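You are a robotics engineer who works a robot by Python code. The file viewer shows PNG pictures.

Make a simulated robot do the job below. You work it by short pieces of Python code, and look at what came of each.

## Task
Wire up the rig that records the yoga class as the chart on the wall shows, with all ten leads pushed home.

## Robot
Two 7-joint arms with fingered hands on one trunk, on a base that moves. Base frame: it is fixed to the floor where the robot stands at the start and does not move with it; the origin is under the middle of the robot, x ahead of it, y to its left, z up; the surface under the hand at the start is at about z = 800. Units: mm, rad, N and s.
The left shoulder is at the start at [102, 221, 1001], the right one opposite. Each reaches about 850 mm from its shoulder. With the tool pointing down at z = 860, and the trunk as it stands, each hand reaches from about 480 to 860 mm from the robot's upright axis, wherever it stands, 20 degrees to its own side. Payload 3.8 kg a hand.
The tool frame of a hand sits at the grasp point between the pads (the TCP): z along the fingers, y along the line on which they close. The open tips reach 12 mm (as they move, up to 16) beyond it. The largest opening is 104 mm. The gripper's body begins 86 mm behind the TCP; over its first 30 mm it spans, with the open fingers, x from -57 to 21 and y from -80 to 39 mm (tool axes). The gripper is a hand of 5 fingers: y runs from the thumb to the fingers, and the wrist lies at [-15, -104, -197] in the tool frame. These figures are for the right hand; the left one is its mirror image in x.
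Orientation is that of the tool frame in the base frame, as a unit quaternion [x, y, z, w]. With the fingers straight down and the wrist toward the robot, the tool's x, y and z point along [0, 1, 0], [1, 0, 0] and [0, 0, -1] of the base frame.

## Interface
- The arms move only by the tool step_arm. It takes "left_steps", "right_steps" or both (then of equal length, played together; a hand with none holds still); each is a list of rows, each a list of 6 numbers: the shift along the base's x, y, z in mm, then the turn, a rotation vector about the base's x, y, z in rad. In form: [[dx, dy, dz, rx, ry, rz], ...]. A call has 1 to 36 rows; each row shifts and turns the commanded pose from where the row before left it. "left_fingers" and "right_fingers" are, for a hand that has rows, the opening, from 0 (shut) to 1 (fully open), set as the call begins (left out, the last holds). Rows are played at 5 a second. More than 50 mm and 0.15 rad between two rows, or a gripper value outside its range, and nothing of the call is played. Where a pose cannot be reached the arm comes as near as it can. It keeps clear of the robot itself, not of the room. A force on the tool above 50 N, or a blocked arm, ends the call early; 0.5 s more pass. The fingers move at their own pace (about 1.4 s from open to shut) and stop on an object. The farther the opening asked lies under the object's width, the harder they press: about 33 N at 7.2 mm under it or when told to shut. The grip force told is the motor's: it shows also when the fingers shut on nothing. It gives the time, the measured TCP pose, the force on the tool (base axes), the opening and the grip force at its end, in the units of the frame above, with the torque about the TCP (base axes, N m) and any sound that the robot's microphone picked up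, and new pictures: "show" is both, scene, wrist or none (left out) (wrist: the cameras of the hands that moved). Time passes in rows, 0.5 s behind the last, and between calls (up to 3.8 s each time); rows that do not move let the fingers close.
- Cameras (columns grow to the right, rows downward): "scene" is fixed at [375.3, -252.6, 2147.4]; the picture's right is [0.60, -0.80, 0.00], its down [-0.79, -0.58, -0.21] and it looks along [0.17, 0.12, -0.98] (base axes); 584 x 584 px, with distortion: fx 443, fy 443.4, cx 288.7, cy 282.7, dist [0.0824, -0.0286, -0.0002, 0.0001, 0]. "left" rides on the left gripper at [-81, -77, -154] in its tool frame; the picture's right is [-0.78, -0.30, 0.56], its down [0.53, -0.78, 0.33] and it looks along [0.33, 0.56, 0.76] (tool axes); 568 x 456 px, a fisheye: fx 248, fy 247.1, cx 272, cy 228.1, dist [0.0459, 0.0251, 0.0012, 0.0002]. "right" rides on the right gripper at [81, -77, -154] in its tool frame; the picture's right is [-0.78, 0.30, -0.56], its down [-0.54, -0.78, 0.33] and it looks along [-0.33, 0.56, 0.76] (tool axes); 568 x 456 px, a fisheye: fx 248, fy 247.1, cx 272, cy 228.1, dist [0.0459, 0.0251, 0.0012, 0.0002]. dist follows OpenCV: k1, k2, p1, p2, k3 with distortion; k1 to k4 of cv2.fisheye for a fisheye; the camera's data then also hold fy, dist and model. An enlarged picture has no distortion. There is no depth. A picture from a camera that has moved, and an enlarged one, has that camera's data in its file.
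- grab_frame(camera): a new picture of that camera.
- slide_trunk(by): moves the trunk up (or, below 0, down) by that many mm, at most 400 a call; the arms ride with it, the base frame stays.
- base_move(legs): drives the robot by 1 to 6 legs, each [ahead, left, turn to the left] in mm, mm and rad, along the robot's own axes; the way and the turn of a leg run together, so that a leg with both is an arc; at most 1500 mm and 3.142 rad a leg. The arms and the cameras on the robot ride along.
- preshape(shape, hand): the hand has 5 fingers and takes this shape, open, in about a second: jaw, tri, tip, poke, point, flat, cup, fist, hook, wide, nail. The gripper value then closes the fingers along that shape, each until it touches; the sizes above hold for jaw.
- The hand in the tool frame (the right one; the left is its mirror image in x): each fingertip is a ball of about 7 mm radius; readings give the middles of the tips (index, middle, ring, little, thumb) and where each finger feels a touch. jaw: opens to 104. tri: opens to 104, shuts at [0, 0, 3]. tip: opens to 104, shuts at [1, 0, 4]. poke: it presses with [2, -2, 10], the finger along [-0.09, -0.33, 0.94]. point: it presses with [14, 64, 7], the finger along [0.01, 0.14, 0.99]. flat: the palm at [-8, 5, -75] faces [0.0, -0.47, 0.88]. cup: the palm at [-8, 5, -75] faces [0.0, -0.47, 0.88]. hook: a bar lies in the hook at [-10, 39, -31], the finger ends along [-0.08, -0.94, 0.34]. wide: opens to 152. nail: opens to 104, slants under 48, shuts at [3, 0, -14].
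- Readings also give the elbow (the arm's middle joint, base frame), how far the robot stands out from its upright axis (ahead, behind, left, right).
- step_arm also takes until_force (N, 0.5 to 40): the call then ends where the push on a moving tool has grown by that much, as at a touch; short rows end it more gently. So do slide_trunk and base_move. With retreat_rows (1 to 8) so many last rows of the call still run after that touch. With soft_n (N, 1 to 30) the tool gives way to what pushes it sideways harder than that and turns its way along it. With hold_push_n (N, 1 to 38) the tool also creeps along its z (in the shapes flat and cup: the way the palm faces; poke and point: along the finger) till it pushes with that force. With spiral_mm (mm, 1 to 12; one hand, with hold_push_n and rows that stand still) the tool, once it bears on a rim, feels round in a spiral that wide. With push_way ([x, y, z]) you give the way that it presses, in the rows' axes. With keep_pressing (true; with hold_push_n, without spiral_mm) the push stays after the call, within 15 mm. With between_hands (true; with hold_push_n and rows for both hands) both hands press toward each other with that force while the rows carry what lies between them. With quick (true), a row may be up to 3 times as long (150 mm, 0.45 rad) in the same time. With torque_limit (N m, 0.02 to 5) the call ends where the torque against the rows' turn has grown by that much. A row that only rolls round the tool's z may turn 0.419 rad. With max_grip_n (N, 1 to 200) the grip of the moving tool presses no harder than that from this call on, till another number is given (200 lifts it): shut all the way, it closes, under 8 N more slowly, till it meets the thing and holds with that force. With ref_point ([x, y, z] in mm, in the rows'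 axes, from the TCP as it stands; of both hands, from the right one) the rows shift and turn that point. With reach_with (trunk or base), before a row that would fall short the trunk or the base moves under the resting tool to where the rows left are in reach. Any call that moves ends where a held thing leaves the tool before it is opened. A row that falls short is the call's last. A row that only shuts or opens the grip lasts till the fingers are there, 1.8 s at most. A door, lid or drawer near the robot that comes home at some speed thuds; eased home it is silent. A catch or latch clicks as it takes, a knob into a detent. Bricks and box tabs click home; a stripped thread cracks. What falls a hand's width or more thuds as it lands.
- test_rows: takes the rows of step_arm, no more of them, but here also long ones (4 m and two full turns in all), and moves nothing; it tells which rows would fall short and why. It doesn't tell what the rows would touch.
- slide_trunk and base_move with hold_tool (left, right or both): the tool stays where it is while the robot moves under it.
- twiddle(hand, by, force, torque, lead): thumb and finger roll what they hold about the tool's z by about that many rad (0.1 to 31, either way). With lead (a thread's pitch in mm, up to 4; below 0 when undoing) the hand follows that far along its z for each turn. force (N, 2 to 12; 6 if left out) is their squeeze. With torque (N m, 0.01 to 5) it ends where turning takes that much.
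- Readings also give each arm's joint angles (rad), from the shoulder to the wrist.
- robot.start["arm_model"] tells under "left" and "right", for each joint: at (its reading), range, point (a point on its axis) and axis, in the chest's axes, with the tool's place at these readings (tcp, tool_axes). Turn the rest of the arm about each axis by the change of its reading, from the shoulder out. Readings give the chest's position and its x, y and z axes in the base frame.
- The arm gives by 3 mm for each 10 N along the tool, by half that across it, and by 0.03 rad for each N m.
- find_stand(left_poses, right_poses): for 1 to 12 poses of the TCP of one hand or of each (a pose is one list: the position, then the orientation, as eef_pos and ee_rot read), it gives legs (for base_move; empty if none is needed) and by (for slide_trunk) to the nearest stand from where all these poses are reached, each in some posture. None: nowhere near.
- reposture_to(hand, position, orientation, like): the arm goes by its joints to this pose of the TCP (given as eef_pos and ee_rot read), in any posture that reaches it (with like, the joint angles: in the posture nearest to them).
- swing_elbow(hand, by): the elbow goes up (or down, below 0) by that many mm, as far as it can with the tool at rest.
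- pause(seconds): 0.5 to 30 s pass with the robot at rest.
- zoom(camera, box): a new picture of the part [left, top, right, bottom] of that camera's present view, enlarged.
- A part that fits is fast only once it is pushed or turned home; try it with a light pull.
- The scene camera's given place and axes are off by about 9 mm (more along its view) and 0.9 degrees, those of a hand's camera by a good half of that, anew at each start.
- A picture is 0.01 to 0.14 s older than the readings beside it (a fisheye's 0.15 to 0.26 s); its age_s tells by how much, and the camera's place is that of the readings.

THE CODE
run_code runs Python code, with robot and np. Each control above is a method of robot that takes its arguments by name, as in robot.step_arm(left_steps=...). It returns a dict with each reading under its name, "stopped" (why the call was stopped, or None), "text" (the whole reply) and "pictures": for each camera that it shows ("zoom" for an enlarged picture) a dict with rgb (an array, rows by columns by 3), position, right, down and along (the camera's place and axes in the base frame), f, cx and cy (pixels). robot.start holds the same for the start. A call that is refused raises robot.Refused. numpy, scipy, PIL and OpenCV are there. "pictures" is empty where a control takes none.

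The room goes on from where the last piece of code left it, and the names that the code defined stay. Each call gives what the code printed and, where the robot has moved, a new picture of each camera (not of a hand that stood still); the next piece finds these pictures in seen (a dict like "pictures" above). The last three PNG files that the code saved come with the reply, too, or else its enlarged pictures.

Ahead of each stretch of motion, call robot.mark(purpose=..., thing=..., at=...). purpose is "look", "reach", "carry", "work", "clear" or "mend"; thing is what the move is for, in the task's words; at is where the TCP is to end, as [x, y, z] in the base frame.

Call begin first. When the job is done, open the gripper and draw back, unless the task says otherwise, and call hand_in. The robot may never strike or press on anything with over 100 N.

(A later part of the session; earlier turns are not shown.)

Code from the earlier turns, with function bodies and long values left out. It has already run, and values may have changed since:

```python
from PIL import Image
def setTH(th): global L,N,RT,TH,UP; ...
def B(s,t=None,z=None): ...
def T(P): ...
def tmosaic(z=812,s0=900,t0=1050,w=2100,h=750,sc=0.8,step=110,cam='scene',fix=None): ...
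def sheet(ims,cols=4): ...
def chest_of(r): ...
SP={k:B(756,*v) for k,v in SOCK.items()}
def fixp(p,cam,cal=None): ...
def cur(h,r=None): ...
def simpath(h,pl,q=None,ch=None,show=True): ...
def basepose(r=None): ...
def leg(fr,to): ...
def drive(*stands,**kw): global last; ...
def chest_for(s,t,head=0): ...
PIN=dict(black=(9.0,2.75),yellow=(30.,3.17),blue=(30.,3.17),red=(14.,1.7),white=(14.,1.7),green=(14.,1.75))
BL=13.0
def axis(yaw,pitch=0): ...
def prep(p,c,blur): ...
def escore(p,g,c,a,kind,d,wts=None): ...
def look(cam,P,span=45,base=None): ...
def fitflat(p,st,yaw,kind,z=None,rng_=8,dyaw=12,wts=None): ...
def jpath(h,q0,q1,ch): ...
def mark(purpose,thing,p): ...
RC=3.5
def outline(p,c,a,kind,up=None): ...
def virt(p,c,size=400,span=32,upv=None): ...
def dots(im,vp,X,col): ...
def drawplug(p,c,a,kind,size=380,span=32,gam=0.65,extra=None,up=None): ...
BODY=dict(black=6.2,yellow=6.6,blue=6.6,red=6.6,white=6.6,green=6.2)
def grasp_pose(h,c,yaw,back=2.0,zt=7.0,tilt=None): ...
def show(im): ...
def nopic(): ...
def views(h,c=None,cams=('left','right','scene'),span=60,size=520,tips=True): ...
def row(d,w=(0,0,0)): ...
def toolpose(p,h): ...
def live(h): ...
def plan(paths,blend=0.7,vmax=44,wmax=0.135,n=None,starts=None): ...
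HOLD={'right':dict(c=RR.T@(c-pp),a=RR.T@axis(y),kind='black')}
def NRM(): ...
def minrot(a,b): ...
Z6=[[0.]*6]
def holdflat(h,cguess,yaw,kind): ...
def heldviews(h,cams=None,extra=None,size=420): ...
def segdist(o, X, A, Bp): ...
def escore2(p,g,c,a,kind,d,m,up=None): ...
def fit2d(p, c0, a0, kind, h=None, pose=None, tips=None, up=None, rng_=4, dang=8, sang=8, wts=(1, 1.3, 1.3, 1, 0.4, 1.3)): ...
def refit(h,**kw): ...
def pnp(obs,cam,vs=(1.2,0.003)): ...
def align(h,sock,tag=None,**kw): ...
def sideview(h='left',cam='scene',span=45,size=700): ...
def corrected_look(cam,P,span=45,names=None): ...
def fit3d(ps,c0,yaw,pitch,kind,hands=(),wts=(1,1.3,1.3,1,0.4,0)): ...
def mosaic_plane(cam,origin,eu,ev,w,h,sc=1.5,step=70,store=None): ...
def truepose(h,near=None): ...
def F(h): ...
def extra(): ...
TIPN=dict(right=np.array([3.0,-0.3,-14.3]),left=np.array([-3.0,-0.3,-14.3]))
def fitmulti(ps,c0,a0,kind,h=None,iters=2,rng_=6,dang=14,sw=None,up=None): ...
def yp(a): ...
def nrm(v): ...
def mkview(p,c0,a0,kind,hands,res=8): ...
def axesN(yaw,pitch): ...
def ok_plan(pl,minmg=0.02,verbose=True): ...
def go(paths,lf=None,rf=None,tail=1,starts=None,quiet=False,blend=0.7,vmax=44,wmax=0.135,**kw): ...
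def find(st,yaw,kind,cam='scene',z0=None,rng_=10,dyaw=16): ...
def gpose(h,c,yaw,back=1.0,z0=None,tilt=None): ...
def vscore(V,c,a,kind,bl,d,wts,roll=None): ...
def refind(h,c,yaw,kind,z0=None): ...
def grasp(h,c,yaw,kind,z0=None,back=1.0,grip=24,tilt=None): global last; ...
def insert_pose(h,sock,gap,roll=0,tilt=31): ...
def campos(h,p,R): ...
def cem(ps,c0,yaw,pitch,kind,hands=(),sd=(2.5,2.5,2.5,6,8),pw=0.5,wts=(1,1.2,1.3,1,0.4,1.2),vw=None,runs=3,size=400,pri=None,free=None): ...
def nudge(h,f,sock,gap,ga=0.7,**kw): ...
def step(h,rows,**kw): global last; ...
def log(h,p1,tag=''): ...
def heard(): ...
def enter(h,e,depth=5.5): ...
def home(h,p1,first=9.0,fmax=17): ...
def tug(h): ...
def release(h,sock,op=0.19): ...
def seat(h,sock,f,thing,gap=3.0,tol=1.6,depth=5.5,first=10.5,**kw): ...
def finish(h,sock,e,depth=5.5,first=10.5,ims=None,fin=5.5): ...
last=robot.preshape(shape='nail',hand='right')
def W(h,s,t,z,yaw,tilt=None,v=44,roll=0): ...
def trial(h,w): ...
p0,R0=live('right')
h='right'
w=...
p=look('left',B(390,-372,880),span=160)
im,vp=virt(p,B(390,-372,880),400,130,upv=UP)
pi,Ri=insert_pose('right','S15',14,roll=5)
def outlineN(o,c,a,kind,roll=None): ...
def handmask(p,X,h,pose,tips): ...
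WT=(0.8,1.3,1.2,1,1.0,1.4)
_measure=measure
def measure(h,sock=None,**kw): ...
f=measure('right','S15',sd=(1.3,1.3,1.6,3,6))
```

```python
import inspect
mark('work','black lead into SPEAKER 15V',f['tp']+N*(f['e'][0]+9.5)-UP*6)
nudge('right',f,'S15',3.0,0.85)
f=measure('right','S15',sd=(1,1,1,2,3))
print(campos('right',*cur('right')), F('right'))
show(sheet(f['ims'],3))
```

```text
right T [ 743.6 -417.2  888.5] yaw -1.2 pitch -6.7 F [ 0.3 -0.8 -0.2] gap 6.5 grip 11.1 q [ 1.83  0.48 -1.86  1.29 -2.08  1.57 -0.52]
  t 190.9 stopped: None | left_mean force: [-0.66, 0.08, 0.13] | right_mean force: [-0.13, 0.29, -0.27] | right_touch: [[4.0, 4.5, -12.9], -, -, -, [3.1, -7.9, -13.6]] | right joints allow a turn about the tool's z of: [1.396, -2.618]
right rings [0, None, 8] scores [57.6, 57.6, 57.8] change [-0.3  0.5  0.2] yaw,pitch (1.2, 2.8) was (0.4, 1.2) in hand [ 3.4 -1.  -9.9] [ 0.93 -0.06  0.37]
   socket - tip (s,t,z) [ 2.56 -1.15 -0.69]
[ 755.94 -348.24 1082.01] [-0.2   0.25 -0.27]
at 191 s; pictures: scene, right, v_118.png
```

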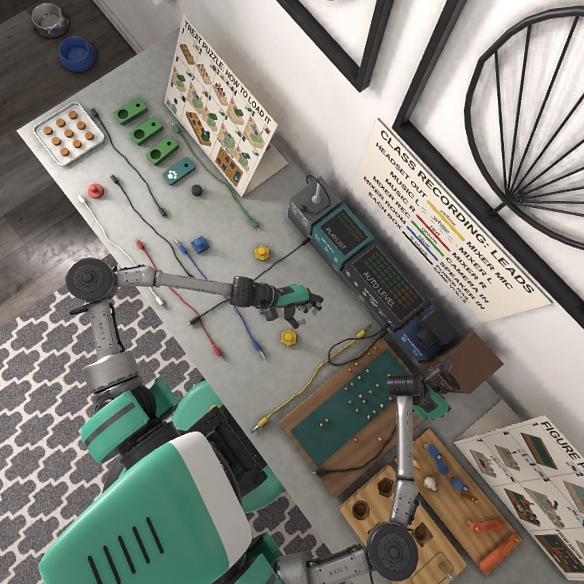

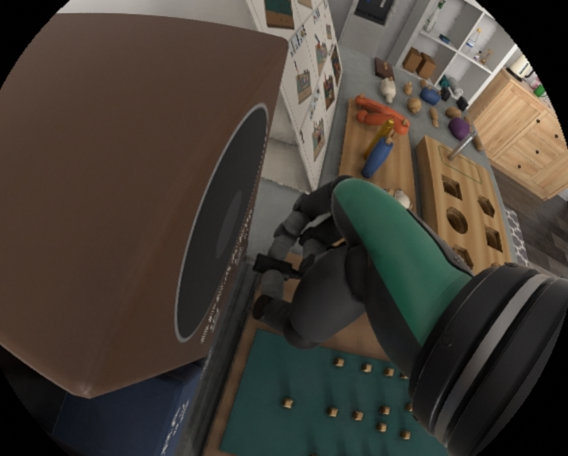

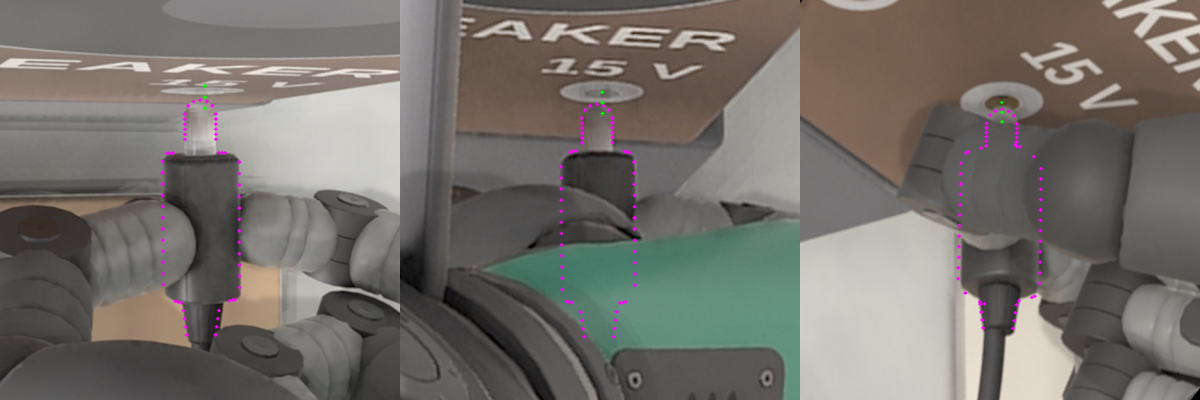

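```python
ok=finish('right','S15',np.array([2.56,-0.95,-0.6]))
```

```text
enter 8.1 [ 7.3 -1.3  0.6] F [-4.3  0.5  0. ] gap 5.9 grip 24.6 [  2.7   8.7 -13.6   2.3 -12.  -15.8] []
push [14.9 -1.   1.3] F [-9.9  1.   1. ] gap 5.9 grip 23.9 [  2.7   8.7 -13.6  -0.1 -11.3 -16.1] ['heard: snap']
tug [-2.3 -0.8 -0.4] F [ 0.7 -0.6  0.1] gap 6.0 grip 14.3 [  4.5   8.6 -12.8   1.7 -13.9 -14.7] []
NOT SEATED
at 195 s; pictures: scene, right, v_119.png
```

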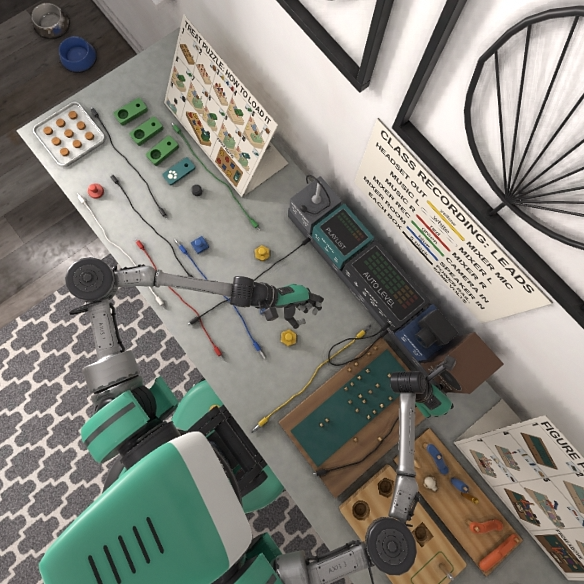

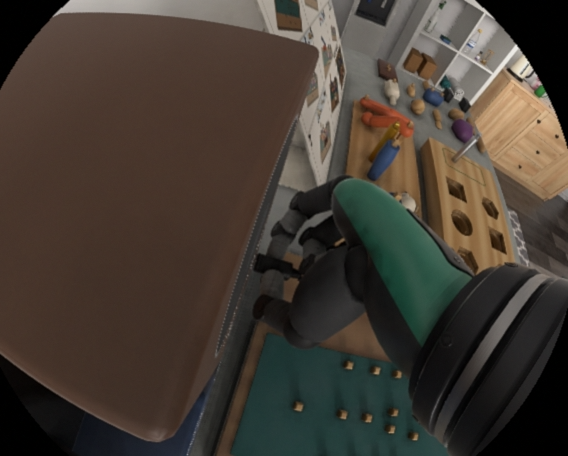

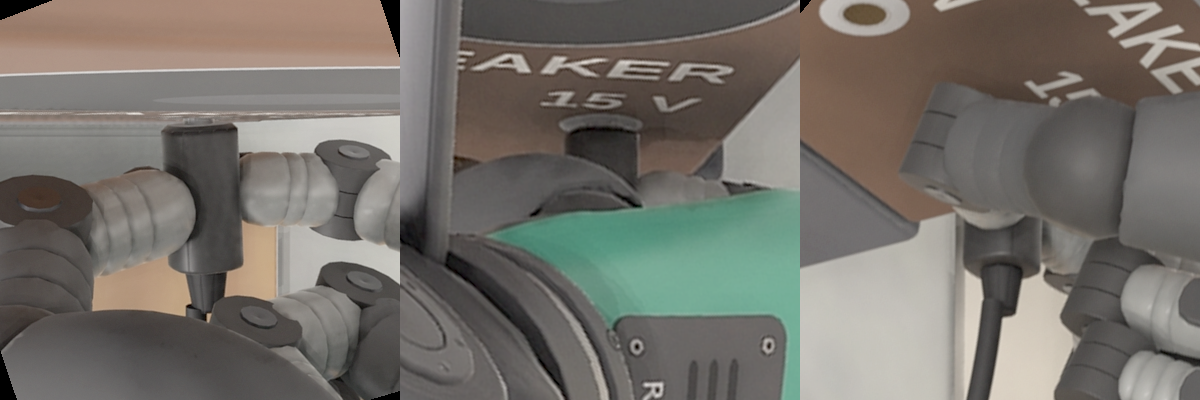

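```python
p2=cur('right')[0]; step('right',[row(-NRM()*1.8)]+Z6*2); log('right',p2,'tug')
c,y,im=find((400,-360),180,'black',z0=818,rng_=25,dyaw=40)
ims=[im]
pp=SP['S15']-N*8
for cam in('right','scene'):
    p=look(cam,pp,span=25); ims.append((255*(virt(p,pp,400,20,upv=N)[0]/255.)**0.65).astype('uint8'))
show(sheet(ims,3))
m=tmosaic(818,850,0,600,600,1.6,fix=lambda p:fixp(p,'scene')); Image.fromarray(m).save('m1.png')
```

```text
tug [-1.4  1.7  0.2] F [4.5 1.3 0.8] gap 5.5 grip 24.4 [  3.4   9.6 -12.9   4.2 -13.2 -15.8] []
scene black [ 390.7 -381.2  824.2] 180.3 score 8.7
at 196 s; pictures: scene, v_120.png, m1.png
```

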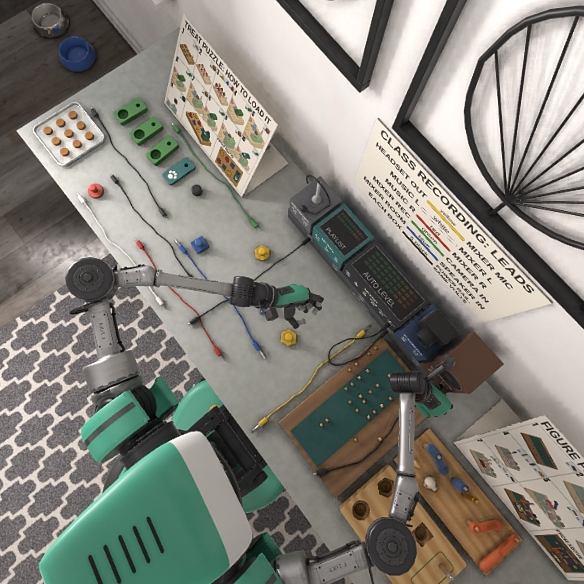

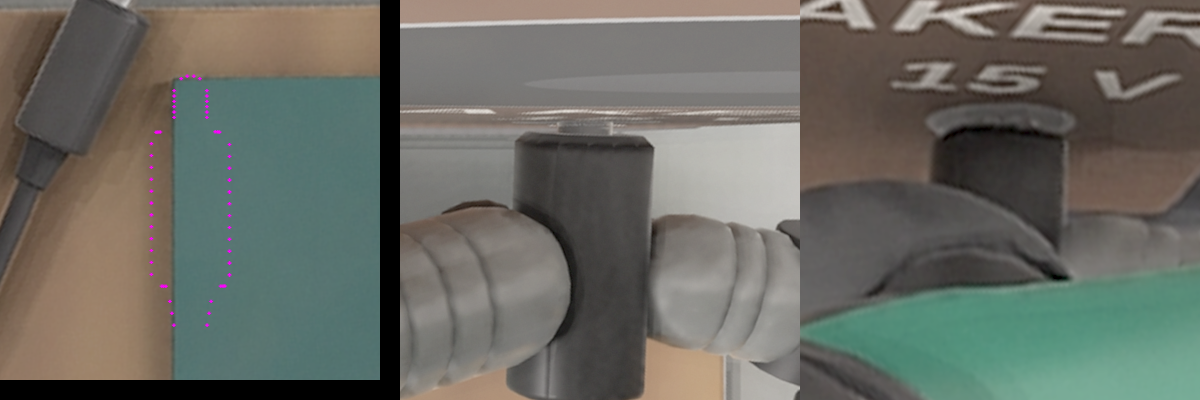

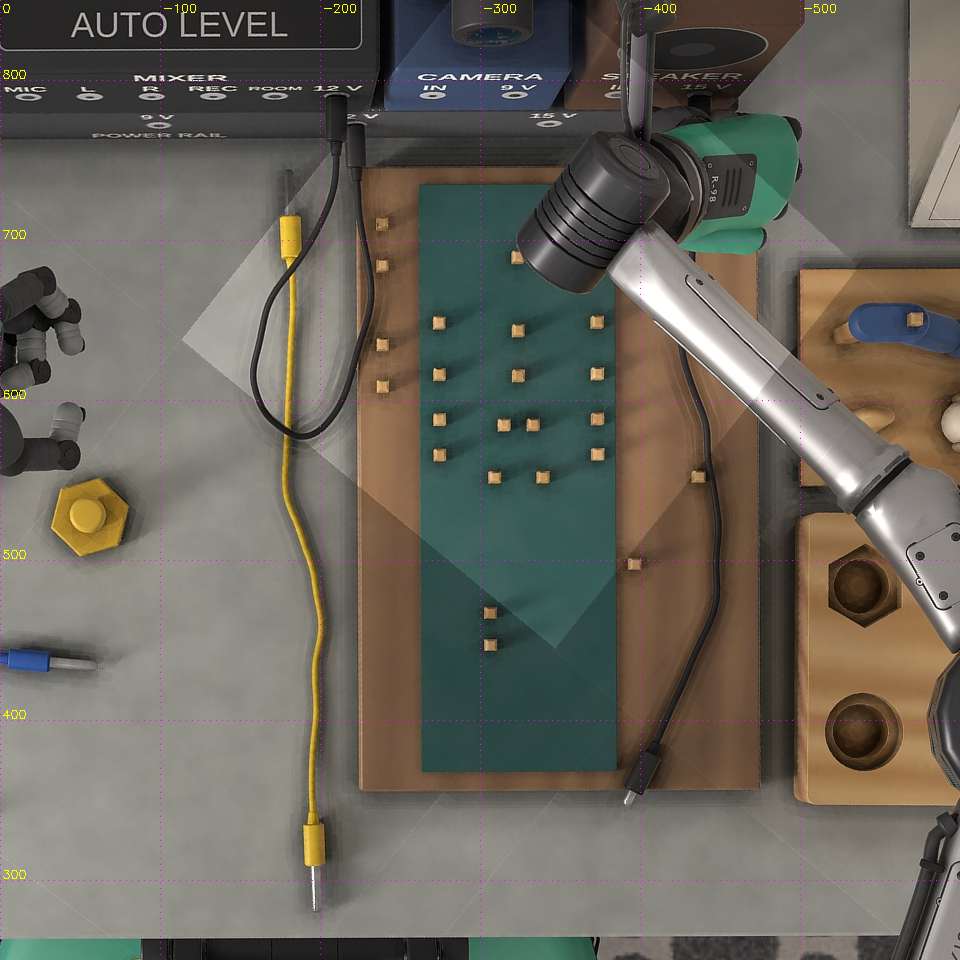

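```python
c,y,im=find((367,-402),154,'black',z0=818,rng_=8,dyaw=14); show(im)
p0,R0=live('right'); u=-R0[:,2]-NRM()*(-R0[:,2]@NRM()); u/=np.linalg.norm(u)
ret=[(p0+u*20-N*3,R0,12),(p0+u*42-N*30,R0,25)]
pg,Rgb=gpose('right',c,y,1.0,818)
print(T(pg))
for name,mid in [('plus',[W('right',640,-420,960,20),W('right',520,-420,950,75),W('right',420,-410,910,125)]),('minus',[W('right',640,-420,960,-30),W('right',520,-420,950,-100),W('right',420,-410,910,-170)])]:
    print(name); trial('right',ret+mid+[(pg+UP*18,Rgb,25)])
```

```text
scene black [ 367.7 -400.   824.2] 153.6 score 28.6
[ 364.46 -398.03  813.2 ]
plus
right sim err 275.3 margin,row,joint (0.0, 20, 7) q [ 1.51  1.53 -1.74  2.16 -0.95  0.96 -3.  ] elbow [ 175. -711. 1103.]
    27 right hand would fall short: row 21, 22, 23, 24, 25, 26 (row 21: joint 3, 7 at its end (1 is at the shoulder); short by 5.0 mm and
minus
right sim err 4.1 margin,row,joint (0.0, 12, 6) q [ 1.2   1.57 -1.44  2.2  -0.96  0.95  2.47] elbow [ 163. -713. 1105.]
    33 every row is in reach | right fingertips at the last pose, as now bent (base frame): [[257.0, -474.0, 843.0], [275.0, -505.0, 877.0]
at 196 s; pictures: scene, v_121.png
```

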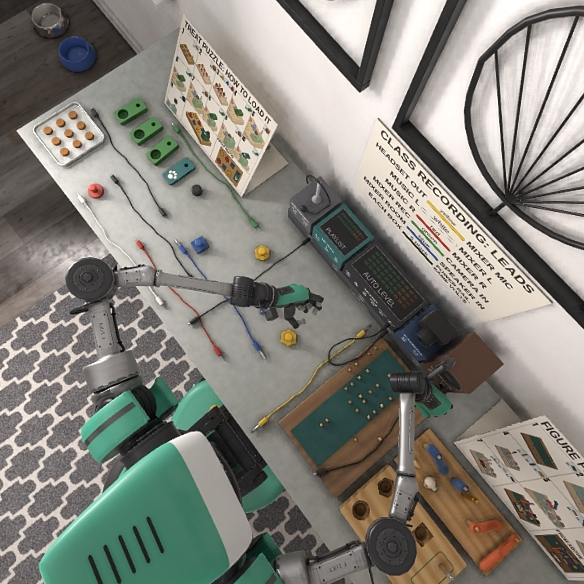

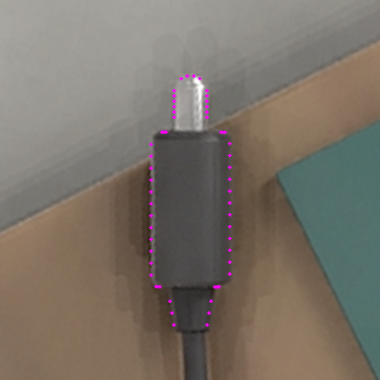

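```python
mark('clear','black lead at SPEAKER 15V',ret[-1][0])
ret=release('right','S15')
mark('reach','black lead, free plug',pg)
go({'right':ret+[W('right',640,-420,960,-30),W('right',520,-420,950,-100),W('right',420,-410,910,-170),(pg+UP*18,Rgb,25)]},rf=0.22)
c,y,im=refind('right',c,y,'black',818); show(im)
```

```text
released [-0.   0.4  0.2] 20.1 []
right sim err 4.2 margin,row,joint (0.0, 12, 6) q [ 1.2   1.56 -1.44  2.2  -0.96  0.95  2.47] elbow [ 163. -713. 1105.]
right T [ 365.1 -398.9  830.3] yaw 154.0 pitch 0.0 F [ 0.1  0.7 -1.1] gap 23.0 grip 0.1 q [ 1.98  1.54 -2.23  2.19 -0.94  0.94  2.46]
  t 205.2 stopped: None | right joints allow a turn about the tool's z of: [0.349, -4.538]
right sees [ 368.4 -398.1  824.2] (153.3, 0.2) moved [0.6 1.9 0. ] [28.5, 28.6] roll 0
at 205 s; pictures: scene, right, v_122.png
```

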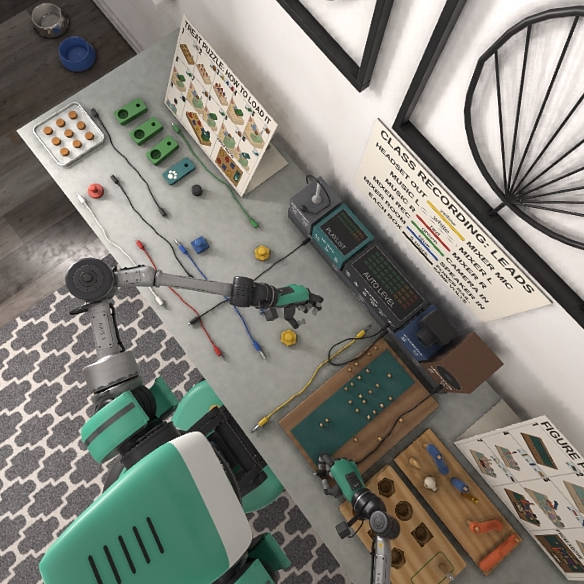

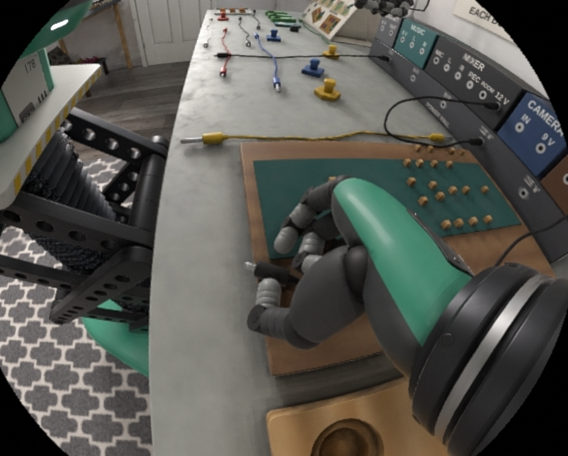

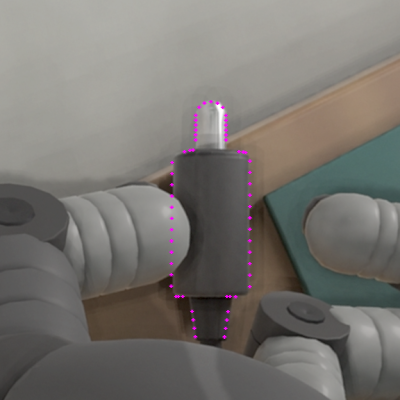

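```python
grasp('right',c,y,'black',818.3)
pi_,Ri=insert_pose('right','P15',14,roll=-6)
print(T(pi_),campos('right',pi_,Ri))
p0,R0=live('right')
w=[(p0+UP*16,R0,9),(p0+UP*55+N*25,R0,30),W('right',480,-395,935,-140),W('right',600,-350,940,-60),(pi_-N*35+UP*45,Ri,36),(pi_,Ri,14)]
trial('right',w)
trial('left',[W('left',594,-20,935,-90,42)])
views('right',cams=('right','scene'),span=45,size=420)
```

```text
touch [ 0.5  0.3 -0.5] [0.2 0.2 1.4] [[-2.0, 21.3, -8.9], None, None, None, None] []
shut [ 0.4  0.8 -0.9] [0.2 0.7 2.6] gap 7.3 grip 23.9 [  3.1   9.7 -14.5   3.  -11.8 -15.9] [[1.9, 5.0, -10.9], None, None, None, [2.3, -7.4, -12.0]] []
[ 734.96 -343.62  823.11] [ 729.3  -238.56  999.97]
right sim err 11.6 margin,row,joint (0.0, 15, 6) q [ 1.77  0.18 -2.07  1.18 -2.13  1.58 -0.3 ] elbow [ 427. -448. 1109.]
    37 every row is in reach | right fingertips at the last pose, as now bent (base frame): [[616.0, -527.0, 835.0], [589.0, -503.0, 868.0]
left sim err 0.0 margin,row,joint (0.4, 0, 4) q [ 1.55  1.39 -1.5   2.06 -1.57  0.54 -2.27] elbow [ 215.  302. 1102.]
    4 every row is in reach | left fingertips at the last pose, as now bent (base frame): [[591.0, -170.0, 945.0], [575.0, -134.0, 963.0],
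at 210 s; pictures: scene, right, v_123.png
```

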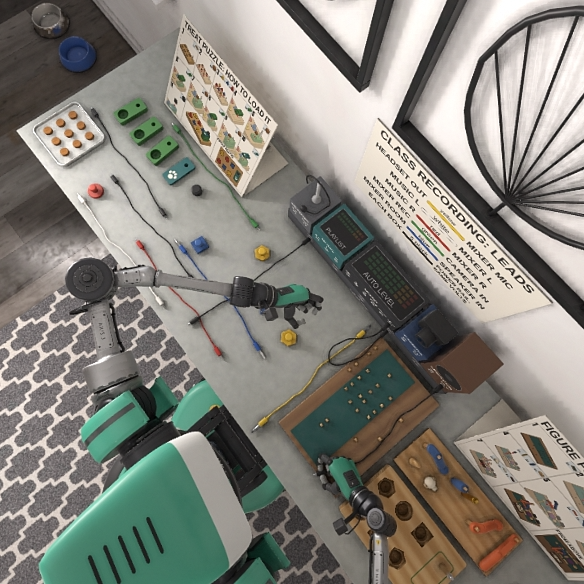

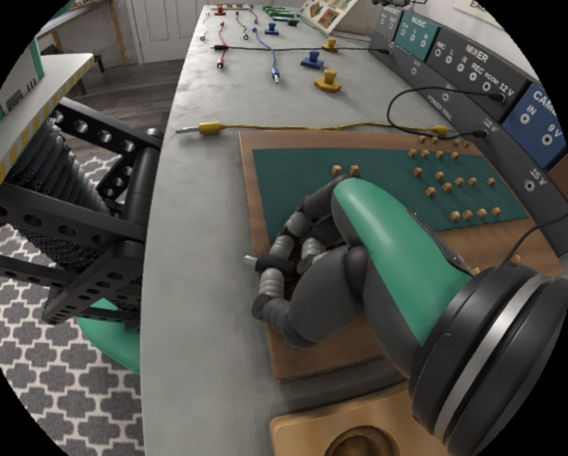

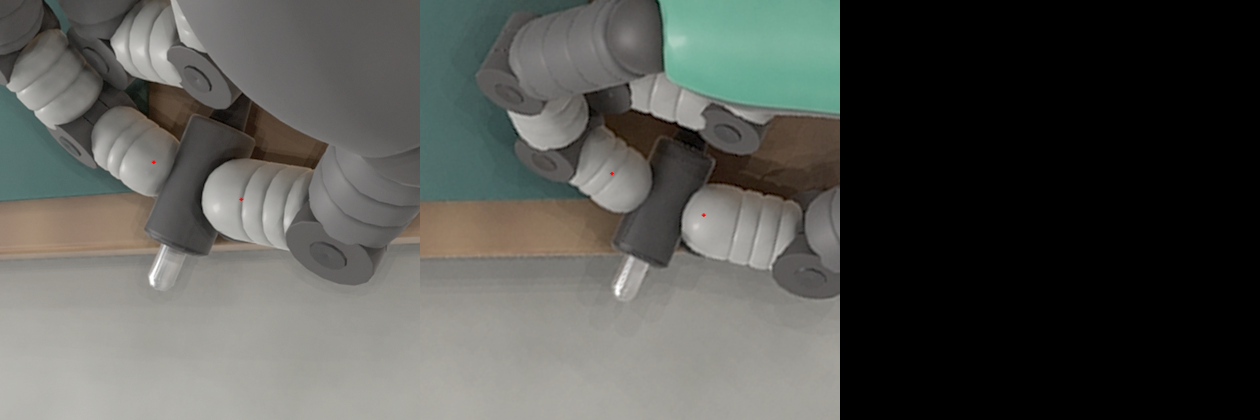

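```python
mark('carry','black lead to rail 15V',pi_)
w[-1]=(pi_+UP*3,Ri,14)
go({'right':w},tail=2)
f=measure('right','P15',sd=(1.3,1.3,1.6,3,6))
print(campos('right',*cur('right')))
show(sheet(f['ims'],3))
```

```text
right sim err 11.6 margin,row,joint (0.0, 15, 6) q [ 1.78  0.18 -2.07  1.19 -2.12  1.58 -0.3 ] elbow [ 427. -449. 1111.]
right T [ 734.8 -343.1  822.8] yaw 0.1 pitch -1.7 F [0.9 0.4 0. ] gap 5.0 grip 24.1 q [ 1.78  0.17 -2.09  1.18 -2.12  1.57 -0.29]
  t 218.0 stopped: None | left_mean force: [0.25, -0.04, -0.31] | right_mean force: [0.15, 0.26, -0.05] | right_touch: [[2.4, 5.4, -11.1], -, -, -, [2.4, -8.3, -11.5]] | right joints allow a turn about the tool's z of: [3.84, -1.396]
right rings [4, None, 7] scores [45.8, 46.4, 45.6] change [-0.7 -1.2 -0.9] yaw,pitch (1.6, -2.2) was (0.3, 0.1) in hand [  2.   -0.4 -10.8] [ 0.85 -0.03  0.52]
   socket - tip (s,t,z) [15.01  1.79  2.46]
[ 727.93 -237.82  999.46]
at 219 s; pictures: scene, right, v_127.png
```

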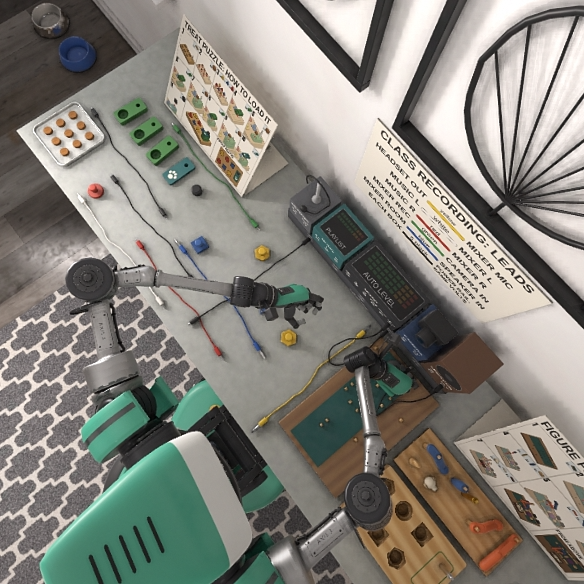

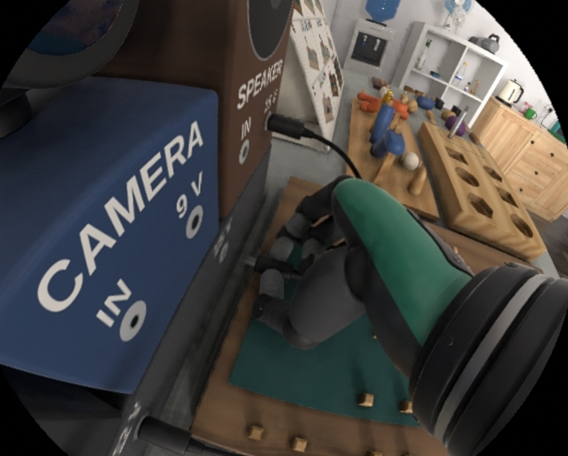

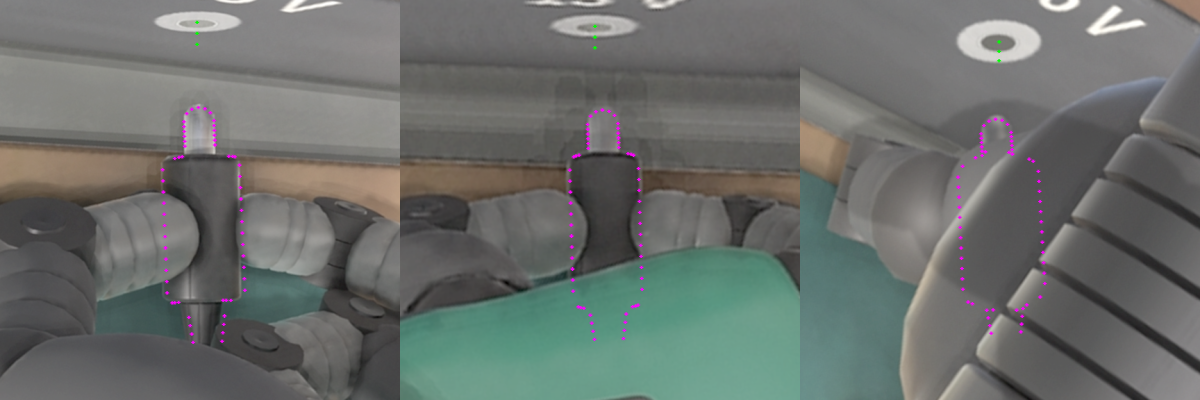

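```python
def tug(h):
    n=NRM(); p2=cur(h)[0]; d=(max(0,-F(h)[0])+4.4)/1.6; step(h,[row(-n*d/2)]*2+Z6*2); log(h,p2,'tug'); return F(h)[0]
ok,f=seat('right','P15',f,'black lead into rail 15V')
```

```text
right T [ 745.6 -340.   825.6] yaw -0.9 pitch -0.4 F [1.1 0.3 0.1] gap 5.0 grip 23.7 q [ 1.76  0.13 -2.08  1.1  -2.13  1.56 -0.3 ]
  t 220.8 stopped: None | left_mean force: [-0.31, -0.04, 0.15] | right_mean force: [-0.21, -0.16, -0.27] | right_touch: [[1.9, 4.8, -11.5], -, -, -, [1.9, -7.6, -11.2]] | right joints allow a turn about the tool's z of: [3.84, -1.396]
right rings [3, None, 6] scores [40.7, 41.0, 40.8] change [ 0.4  0.2 -1.5] yaw,pitch (-0.1, 1.3) was (0.5, -0.8) in hand [ 1.6 -0.8 -9.3] [ 0.87 -0.01  0.49]
   socket - tip (s,t,z) [ 2.98 -0.59  0.42]
enter 8.5 [ 7.4 -1.3  0.5] F [-5.1 -0.9 -0.7] gap 4.9 grip 23.8 [  2.8   8.8 -13.4   3.6 -11.9 -15.4] []
push [15.  -1.5  0.5] F [-12.7  -0.3   0. ] gap 5.4 grip 24.0 [  2.8   8.8 -13.4   1.4 -11.8 -16.6] ['heard: snap']
tug [-2.5  0.5  0.9] F [ 6.  -0.5 -1.1] gap 4.6 grip 23.9 [  2.8   8.8 -13.4   3.2 -13.  -14.4] []
SEATED
at 225 s; pictures: scene, right, v_131.png
```

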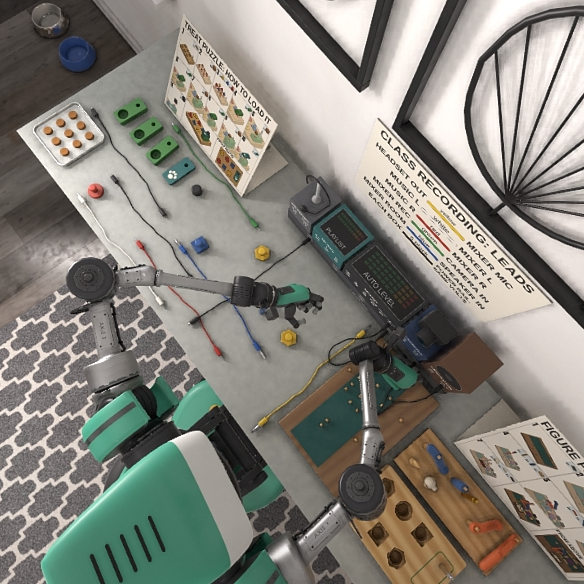

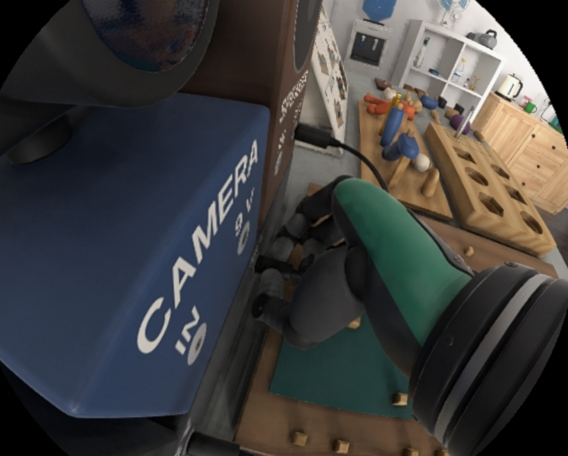

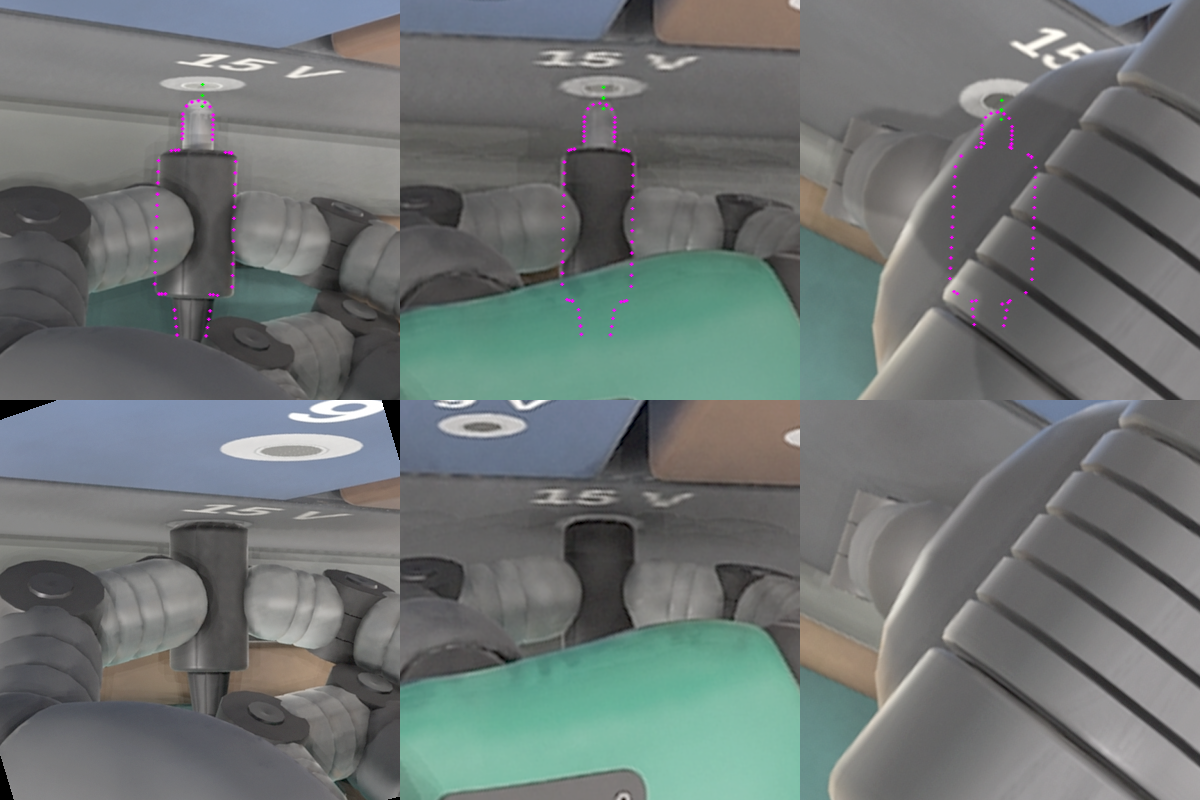

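```python
m=tmosaic(806,850,1000,1300,600,1.15,fix=lambda p:fixp(p,'scene')); 
cb,yb,im=find((437,-17),-90,'blue',rng_=8,dyaw=14)
show(m)
print(chest_of(last)); print(PIN,BODY,BL,TIPN,HOLD)
```

```text
scene blue [437.6 -17.1 806.6] -95.1 score 34.6
(array([  41.4, -218.1, 1128. ]), array([[ 0.95,  0.26,  0.17],
       [-0.25,  0.97, -0.05],
       [-0.18, -0.  ,  0.98]]))
{'black': (9.5, 2.75), 'yellow': (30.0, 3.17), 'blue': (30.0, 3.17), 'red': (14.0, 1.7), 'white': (14.0, 1.7), 'green': (14.0, 1.75)} {'black': 6.2, 'yellow': 6.6, 'blue': 6.6, 'red': 6.6, 'white': 6.6, 'green': 6.2} 13.0 {'right': array([  3. ,  -0.3, -14.3]), 'left': array([ -3. ,  -0.3, -14.3])} {'right': {'c': array([ 1.58, -0.81, -9.31]), 'a': array([ 0.87, -0.01,  0.49]), 'kind': 'black'}, 'left': {'c': array([ -4.32,  -2.83, -13.3 ]), 'a': array([-0.9 , -0.03,  0.43]), 'kind': 'black'}}
at 225 s; pictures: v_132.png
```

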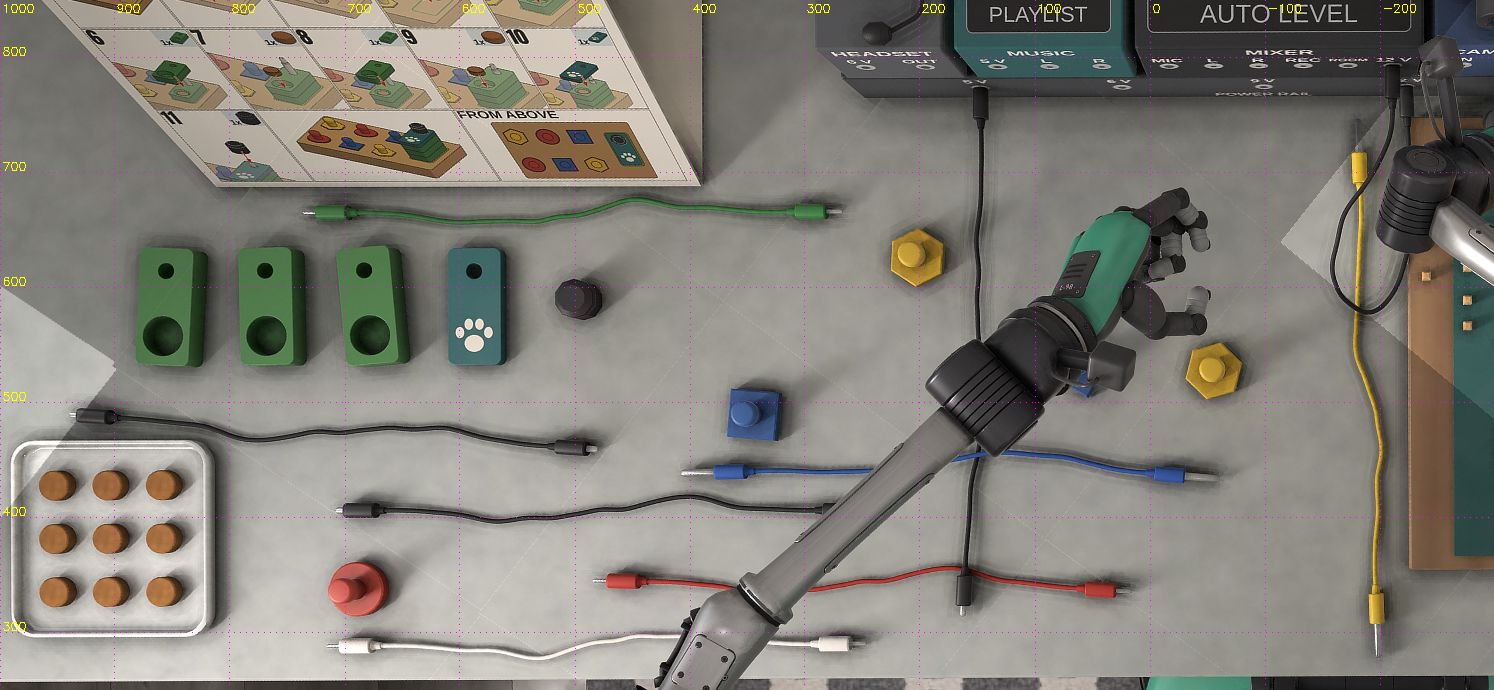

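```python
def vsim(h,segs,base_t=None,base_s=None,q=None,start=None,verbose=True):
    (s0,t0),hd=basepose(); d=B((base_s if base_s is not None else s0)-s0,(base_t if base_t is not None else t0)-t0,0)
    ch=chest_of(last); ch=(ch[0]+d,ch[1]); q=np.array(last[h+'_joint angles']) if q is None else q
    st=start or (cur(h)[0]+d,cur(h)[1])
    for name,w in segs:
        pl=plan({h:w},starts={h:st})[h]
        if verbose: print('%-8s'%name,len(pl['rows']),end=' ')
        q,Ps=simpath(h,pl,q,ch,show=verbose); st=(pl['P'][-1],pl['R'][-1])
        dd=np.linalg.norm(Ps[:,5]-Ps[:,1],axis=1)
        if verbose: print('          sh-wrist %.0f..%.0f'%(dd.min(),dd.max()))
    return q,st
def nominal(h,kind,back=1.0,tilt=31):
    sx=1 if h=='right' else -1; g=np.radians(tilt-2); a=np.array([sx*np.cos(g),0,np.sin(g)]); return dict(c=np.array([sx*2.2,-1.5,-11.8])+a*back,a=a,kind=kind)
def ipose(h,sock,gap,roll,kind):
    sv=HOLD.get(h); HOLD[h]=nominal(h,kind); r=insert_pose(h,sock,gap,roll); HOLD[h]=sv; return r
print(B(1,0,0),B(0,0,0))
pgb,Rgb=gpose('left',cb,yb)
for bt in(-270,-300):
    print('==',bt)
    pi_,Ri=ipose('left','ROOM',14,-28,'blue'); ph,Rh=ipose('left','ROOM',-40,-28,'blue')
    vsim('left',[('grasp',[(pgb+UP*18,Rgb,30)]),('peel',[W('left',440,0,900,-92,45),W('left',445,100,1100,-90,75),W('left',460,170,1260,-90,85)]),
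        ('lay',[W('left',640,0,1270,-90,85),W('left',650,-30,1195,-90,85),W('left',650,-120,1120,-75,70),W('left',630,-190,1020,-40,50,roll=-10)]),('ins',[(pi_-N*30+UP*15,Ri),(pi_,Ri),(ph,Rh)])],bt)
    pi_,Ri=ipose('right','SIN',14,-15,'blue'); ph,Rh=ipose('right','SIN',-40,-15,'blue')
    vsim('right',[('obs',[W('right',650,-440,950,30,35),W('right',590,-500,950,90,42)]),('pick',[W('right',600,-200,960,80,35),W('right',650,-40,815,80)]),('ins',[W('right',640,-150,980,50),W('right',640,-330,950,10),(pi_,Ri),(ph,Rh)])],bt)
```

```text
[ 0.97 -0.26  0.  ] [0. 0. 0.]
== -270
grasp    11 left sim err 0.0 margin,row,joint (0.16, 11, 4) q [ 0.84  1.84 -1.3   2.36 -1.7   0.18 -2.57] elbow [ 111.  241. 1159.]
          sh-wrist 294..360
peel     14 left sim err 19.6 margin,row,joint (0.0, 2, 7) q [ 1.91  1.83 -1.27  1.52 -0.28  1.33 -2.7 ] elbow [  87.  242. 1116.]
          sh-wrist 294..492
lay      19 left sim err 0.0 margin,row,joint (0.28, 16, 4) q [ 1.65  0.87 -1.37  2.2  -2.42  1.46 -0.58] elbow [ 345.  157. 1101.]
          sh-wrist 327..492
ins      11 left sim err 0.0 margin,row,joint (0.31, 0, 4) q [ 1.78  0.37 -1.72  1.21 -1.94  1.35 -0.38] elbow [ 418.   32. 1119.]
          sh-wrist 336..543
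obs      15 right sim err 0.0 margin,row,joint (0.29, 9, 4) q [ 1.36  1.49 -1.26  2.01 -1.33  0.61 -2.53] elbow [ 186. -779. 1105.]
          sh-wrist 331..567
pick     15 right sim err 0.0 margin,row,joint (0.31, 15, 2) q [ 1.54 -0.09 -1.75  1.19 -2.5   0.93 -1.12] elbow [ 417. -435. 1050.]
          sh-wrist 344..547
ins      17 right sim err 0.0 margin,row,joint (0.27, 14, 6) q [ 1.8  -0.07 -2.07  0.83 -2.12  1.68 -0.53] elbow [ 426. -444. 1115.]
          sh-wrist 447..591
== -300
grasp    12 left sim err 6.2 margin,row,joint (0.0, 11, 7) q [ 1.19  1.87 -1.61  2.3  -1.31  0.27 -3.  ] elbow [  85.  210. 1145.]
          sh-wrist 308..360
peel     14 left sim err 29.2 margin,row,joint (0.0, 0, 7) q [ 1.89  1.78 -1.24  1.37 -0.28  1.42 -2.73] elbow [ 100.  214. 1120.]
          sh-wrist 310..517
lay      19 left sim err 0.0 margin,row,joint (0.27, 2, 7) q [ 1.58  0.97 -1.28  2.23 -2.42  1.42 -0.66] elbow [ 323.  147. 1091.]
          sh-wrist 324..517
ins      11 left sim err 0.0 margin,row,joint (0.28, 0, 4) q [ 1.76  0.46 -1.69  1.26 -1.97  1.35 -0.42] elbow [ 411.   24. 1115.]
          sh-wrist 328..536
obs      15 right sim err 0.0 margin,row,joint (0.29, 9, 4) q [ 1.4   1.45 -1.3   2.06 -1.47  0.6  -2.37] elbow [ 200. -806. 1101.]
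          sh-wrist 330..567
pick     15 right sim err 0.0 margin,row,joint (0.2, 15, 2) q [ 1.54 -0.21 -1.76  1.04 -2.46  0.9  -1.14] elbow [ 409. -432. 1051.]
          sh-wrist 346..567
ins      17 right sim err 0.0 margin,row,joint (0.2, 0, 2) q [ 1.75 -0.18 -2.05  0.67 -2.13  1.68 -0.57] elbow [ 418. -440. 1103.]
          sh-wrist 465..605
at 225 s; pictures: none, as the robot has not moved
```

```python
obs=W('right',590,-440,950,88,42)
mark('clear','black lead at rail 15V',obs[0])
ret=release('right','P15')
go({'right':ret+[W('right',650,-380,935,35,36),obs]},rf=0.22,tail=0)
mark('reach','blue lead, right plug',pgb)
drive((70,-257))
cb,yb,im=find((437,-17),-95,'blue',rng_=6,dyaw=8); pgb,Rgb=gpose('left',cb,yb)
trial('left',[W('left',480,-40,900,-92,36),(pgb+UP*18,Rgb,25)])
trial('left',[W('left',480,-40,900,-92,36),(pgb,Rgb,25),W('left',440,-5,890,-90,45),W('left',450,90,1100,-80,75),W('left',470,170,1260,-80,85),W('left',640,0,1270,-85,85),W('left',650,-30,1195,-90,85),W('left',650,-120,1120,-75,70)])
```

```text
released [ 0.6  0.1 -0.2] 21.0 []
right sim err 0.0 margin,row,joint (0.31, 12, 4) q [ 1.37  1.51 -1.28  2.02 -1.35  0.59 -2.5 ] elbow [ 180. -711. 1107.]
right T [ 590.2 -436.3  949.2] yaw 88.0 pitch 10.8 F [ 0.5  0.2 -0.9] gap 22.5 grip 0.1 q [ 2.26  1.49 -2.2   2.02 -1.31  0.54 -2.5 ]
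  t 229.6 stopped: None | right joints allow a turn about the tool's z of: [5.76, 0.0]
base [  70.2 -254.9] 0.2
left T [ 587.3 -120.3  958.7] yaw -90.4 pitch 11.0 F [ 0.5 -0.4 -0.4] gap 25.1 grip 0.0 q [ 2.21  1.26 -2.15  2.1  -1.65  0.45 -2.01]
right T [ 583.9 -494.   948. ] yaw 87.9 pitch 10.8 F [ 0.2 -0.7  0.5] gap 22.5 grip 0.1 q [ 2.26  1.49 -2.2   2.02 -1.32  0.54 -2.5 ]
  t 231.3 stopped: None | 
scene blue [437.6 -17.1 806.6] -95.1 score 35.2
left sim err 0.0 margin,row,joint (0.13, 7, 4) q [ 0.87  1.8  -1.3   2.36 -1.88  0.22 -2.38] elbow [ 111.  255. 1147.]
    11 every row is in reach | left fingertips at the last pose, as now bent (base frame): [[438.0, -136.0, 829.0], [424.0, -103.0, 853.0],
left sim err 7.3 margin,row,joint (0.0, 11, 7) q [ 1.51  1.25 -1.13  2.02 -1.78  0.51 -1.55] elbow [ 246.  233. 1097.]
    33 every row is in reach | left fingertips at the last pose, as now bent (base frame): [[617.0, -272.0, 1130.0], [593.0, -237.0, 1132.0
at 231 s; pictures: scene, right, left, 1669_zoom.png
```

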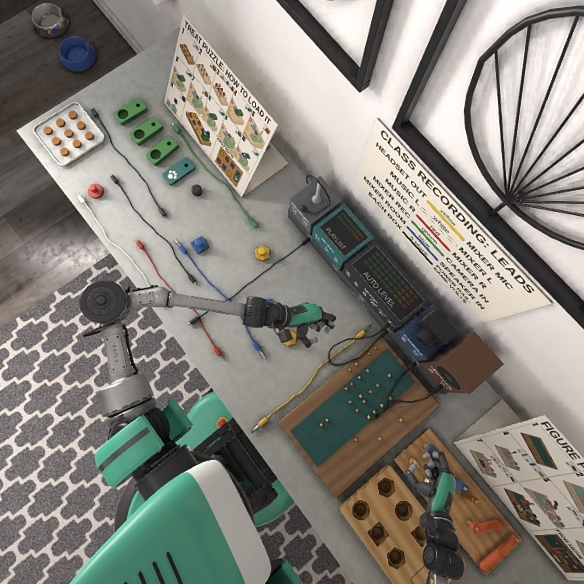

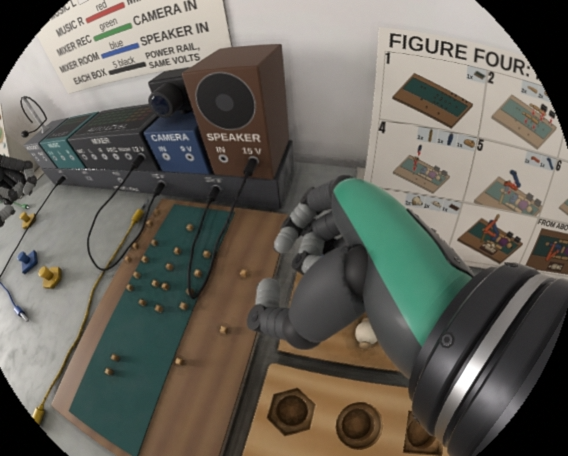

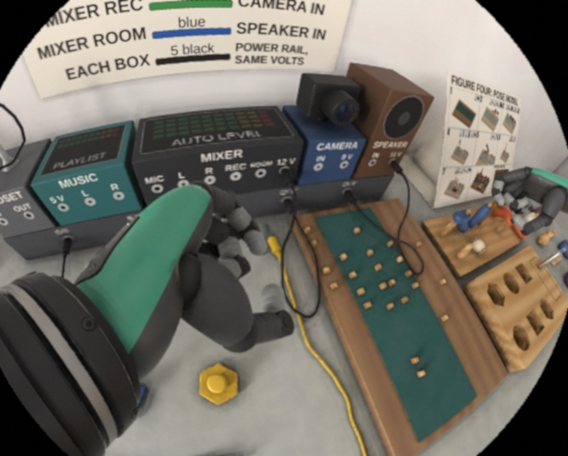

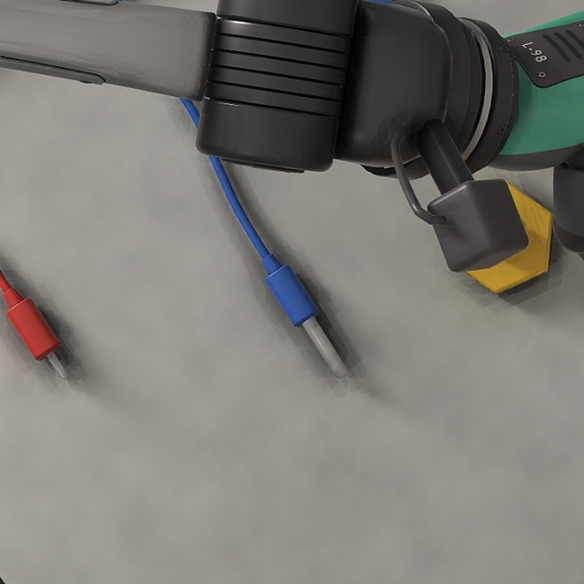

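```python
go({'left':[W('left',470,-45,900,-92,36),(pgb+UP*18,Rgb,25)]},lf=0.23)
c,y,im=refind('left',cb,yb,'blue'); show(im)
```

```text
left sim err 0.0 margin,row,joint (0.11, 6, 4) q [ 0.86  1.8  -1.29  2.36 -1.88  0.22 -2.38] elbow [ 111.  255. 1148.]
left T [438.1 -23.4 816.9] yaw -95.0 pitch 0.1 F [-0.6  0.4 -0.6] gap 24.2 grip 0.0 q [ 1.79  1.82 -2.15  2.36 -1.83  0.4  -2.54]
  t 234.1 stopped: None | left joints allow a turn about the tool's z of: [0.0, -5.934]
left sees [438.2 -15.8 806.6] (-94.7, 0.0) moved [0.6 1.3 0. ] [32.3, 32.4] roll -16
at 234 s; pictures: scene, right, left, v_133.png
```

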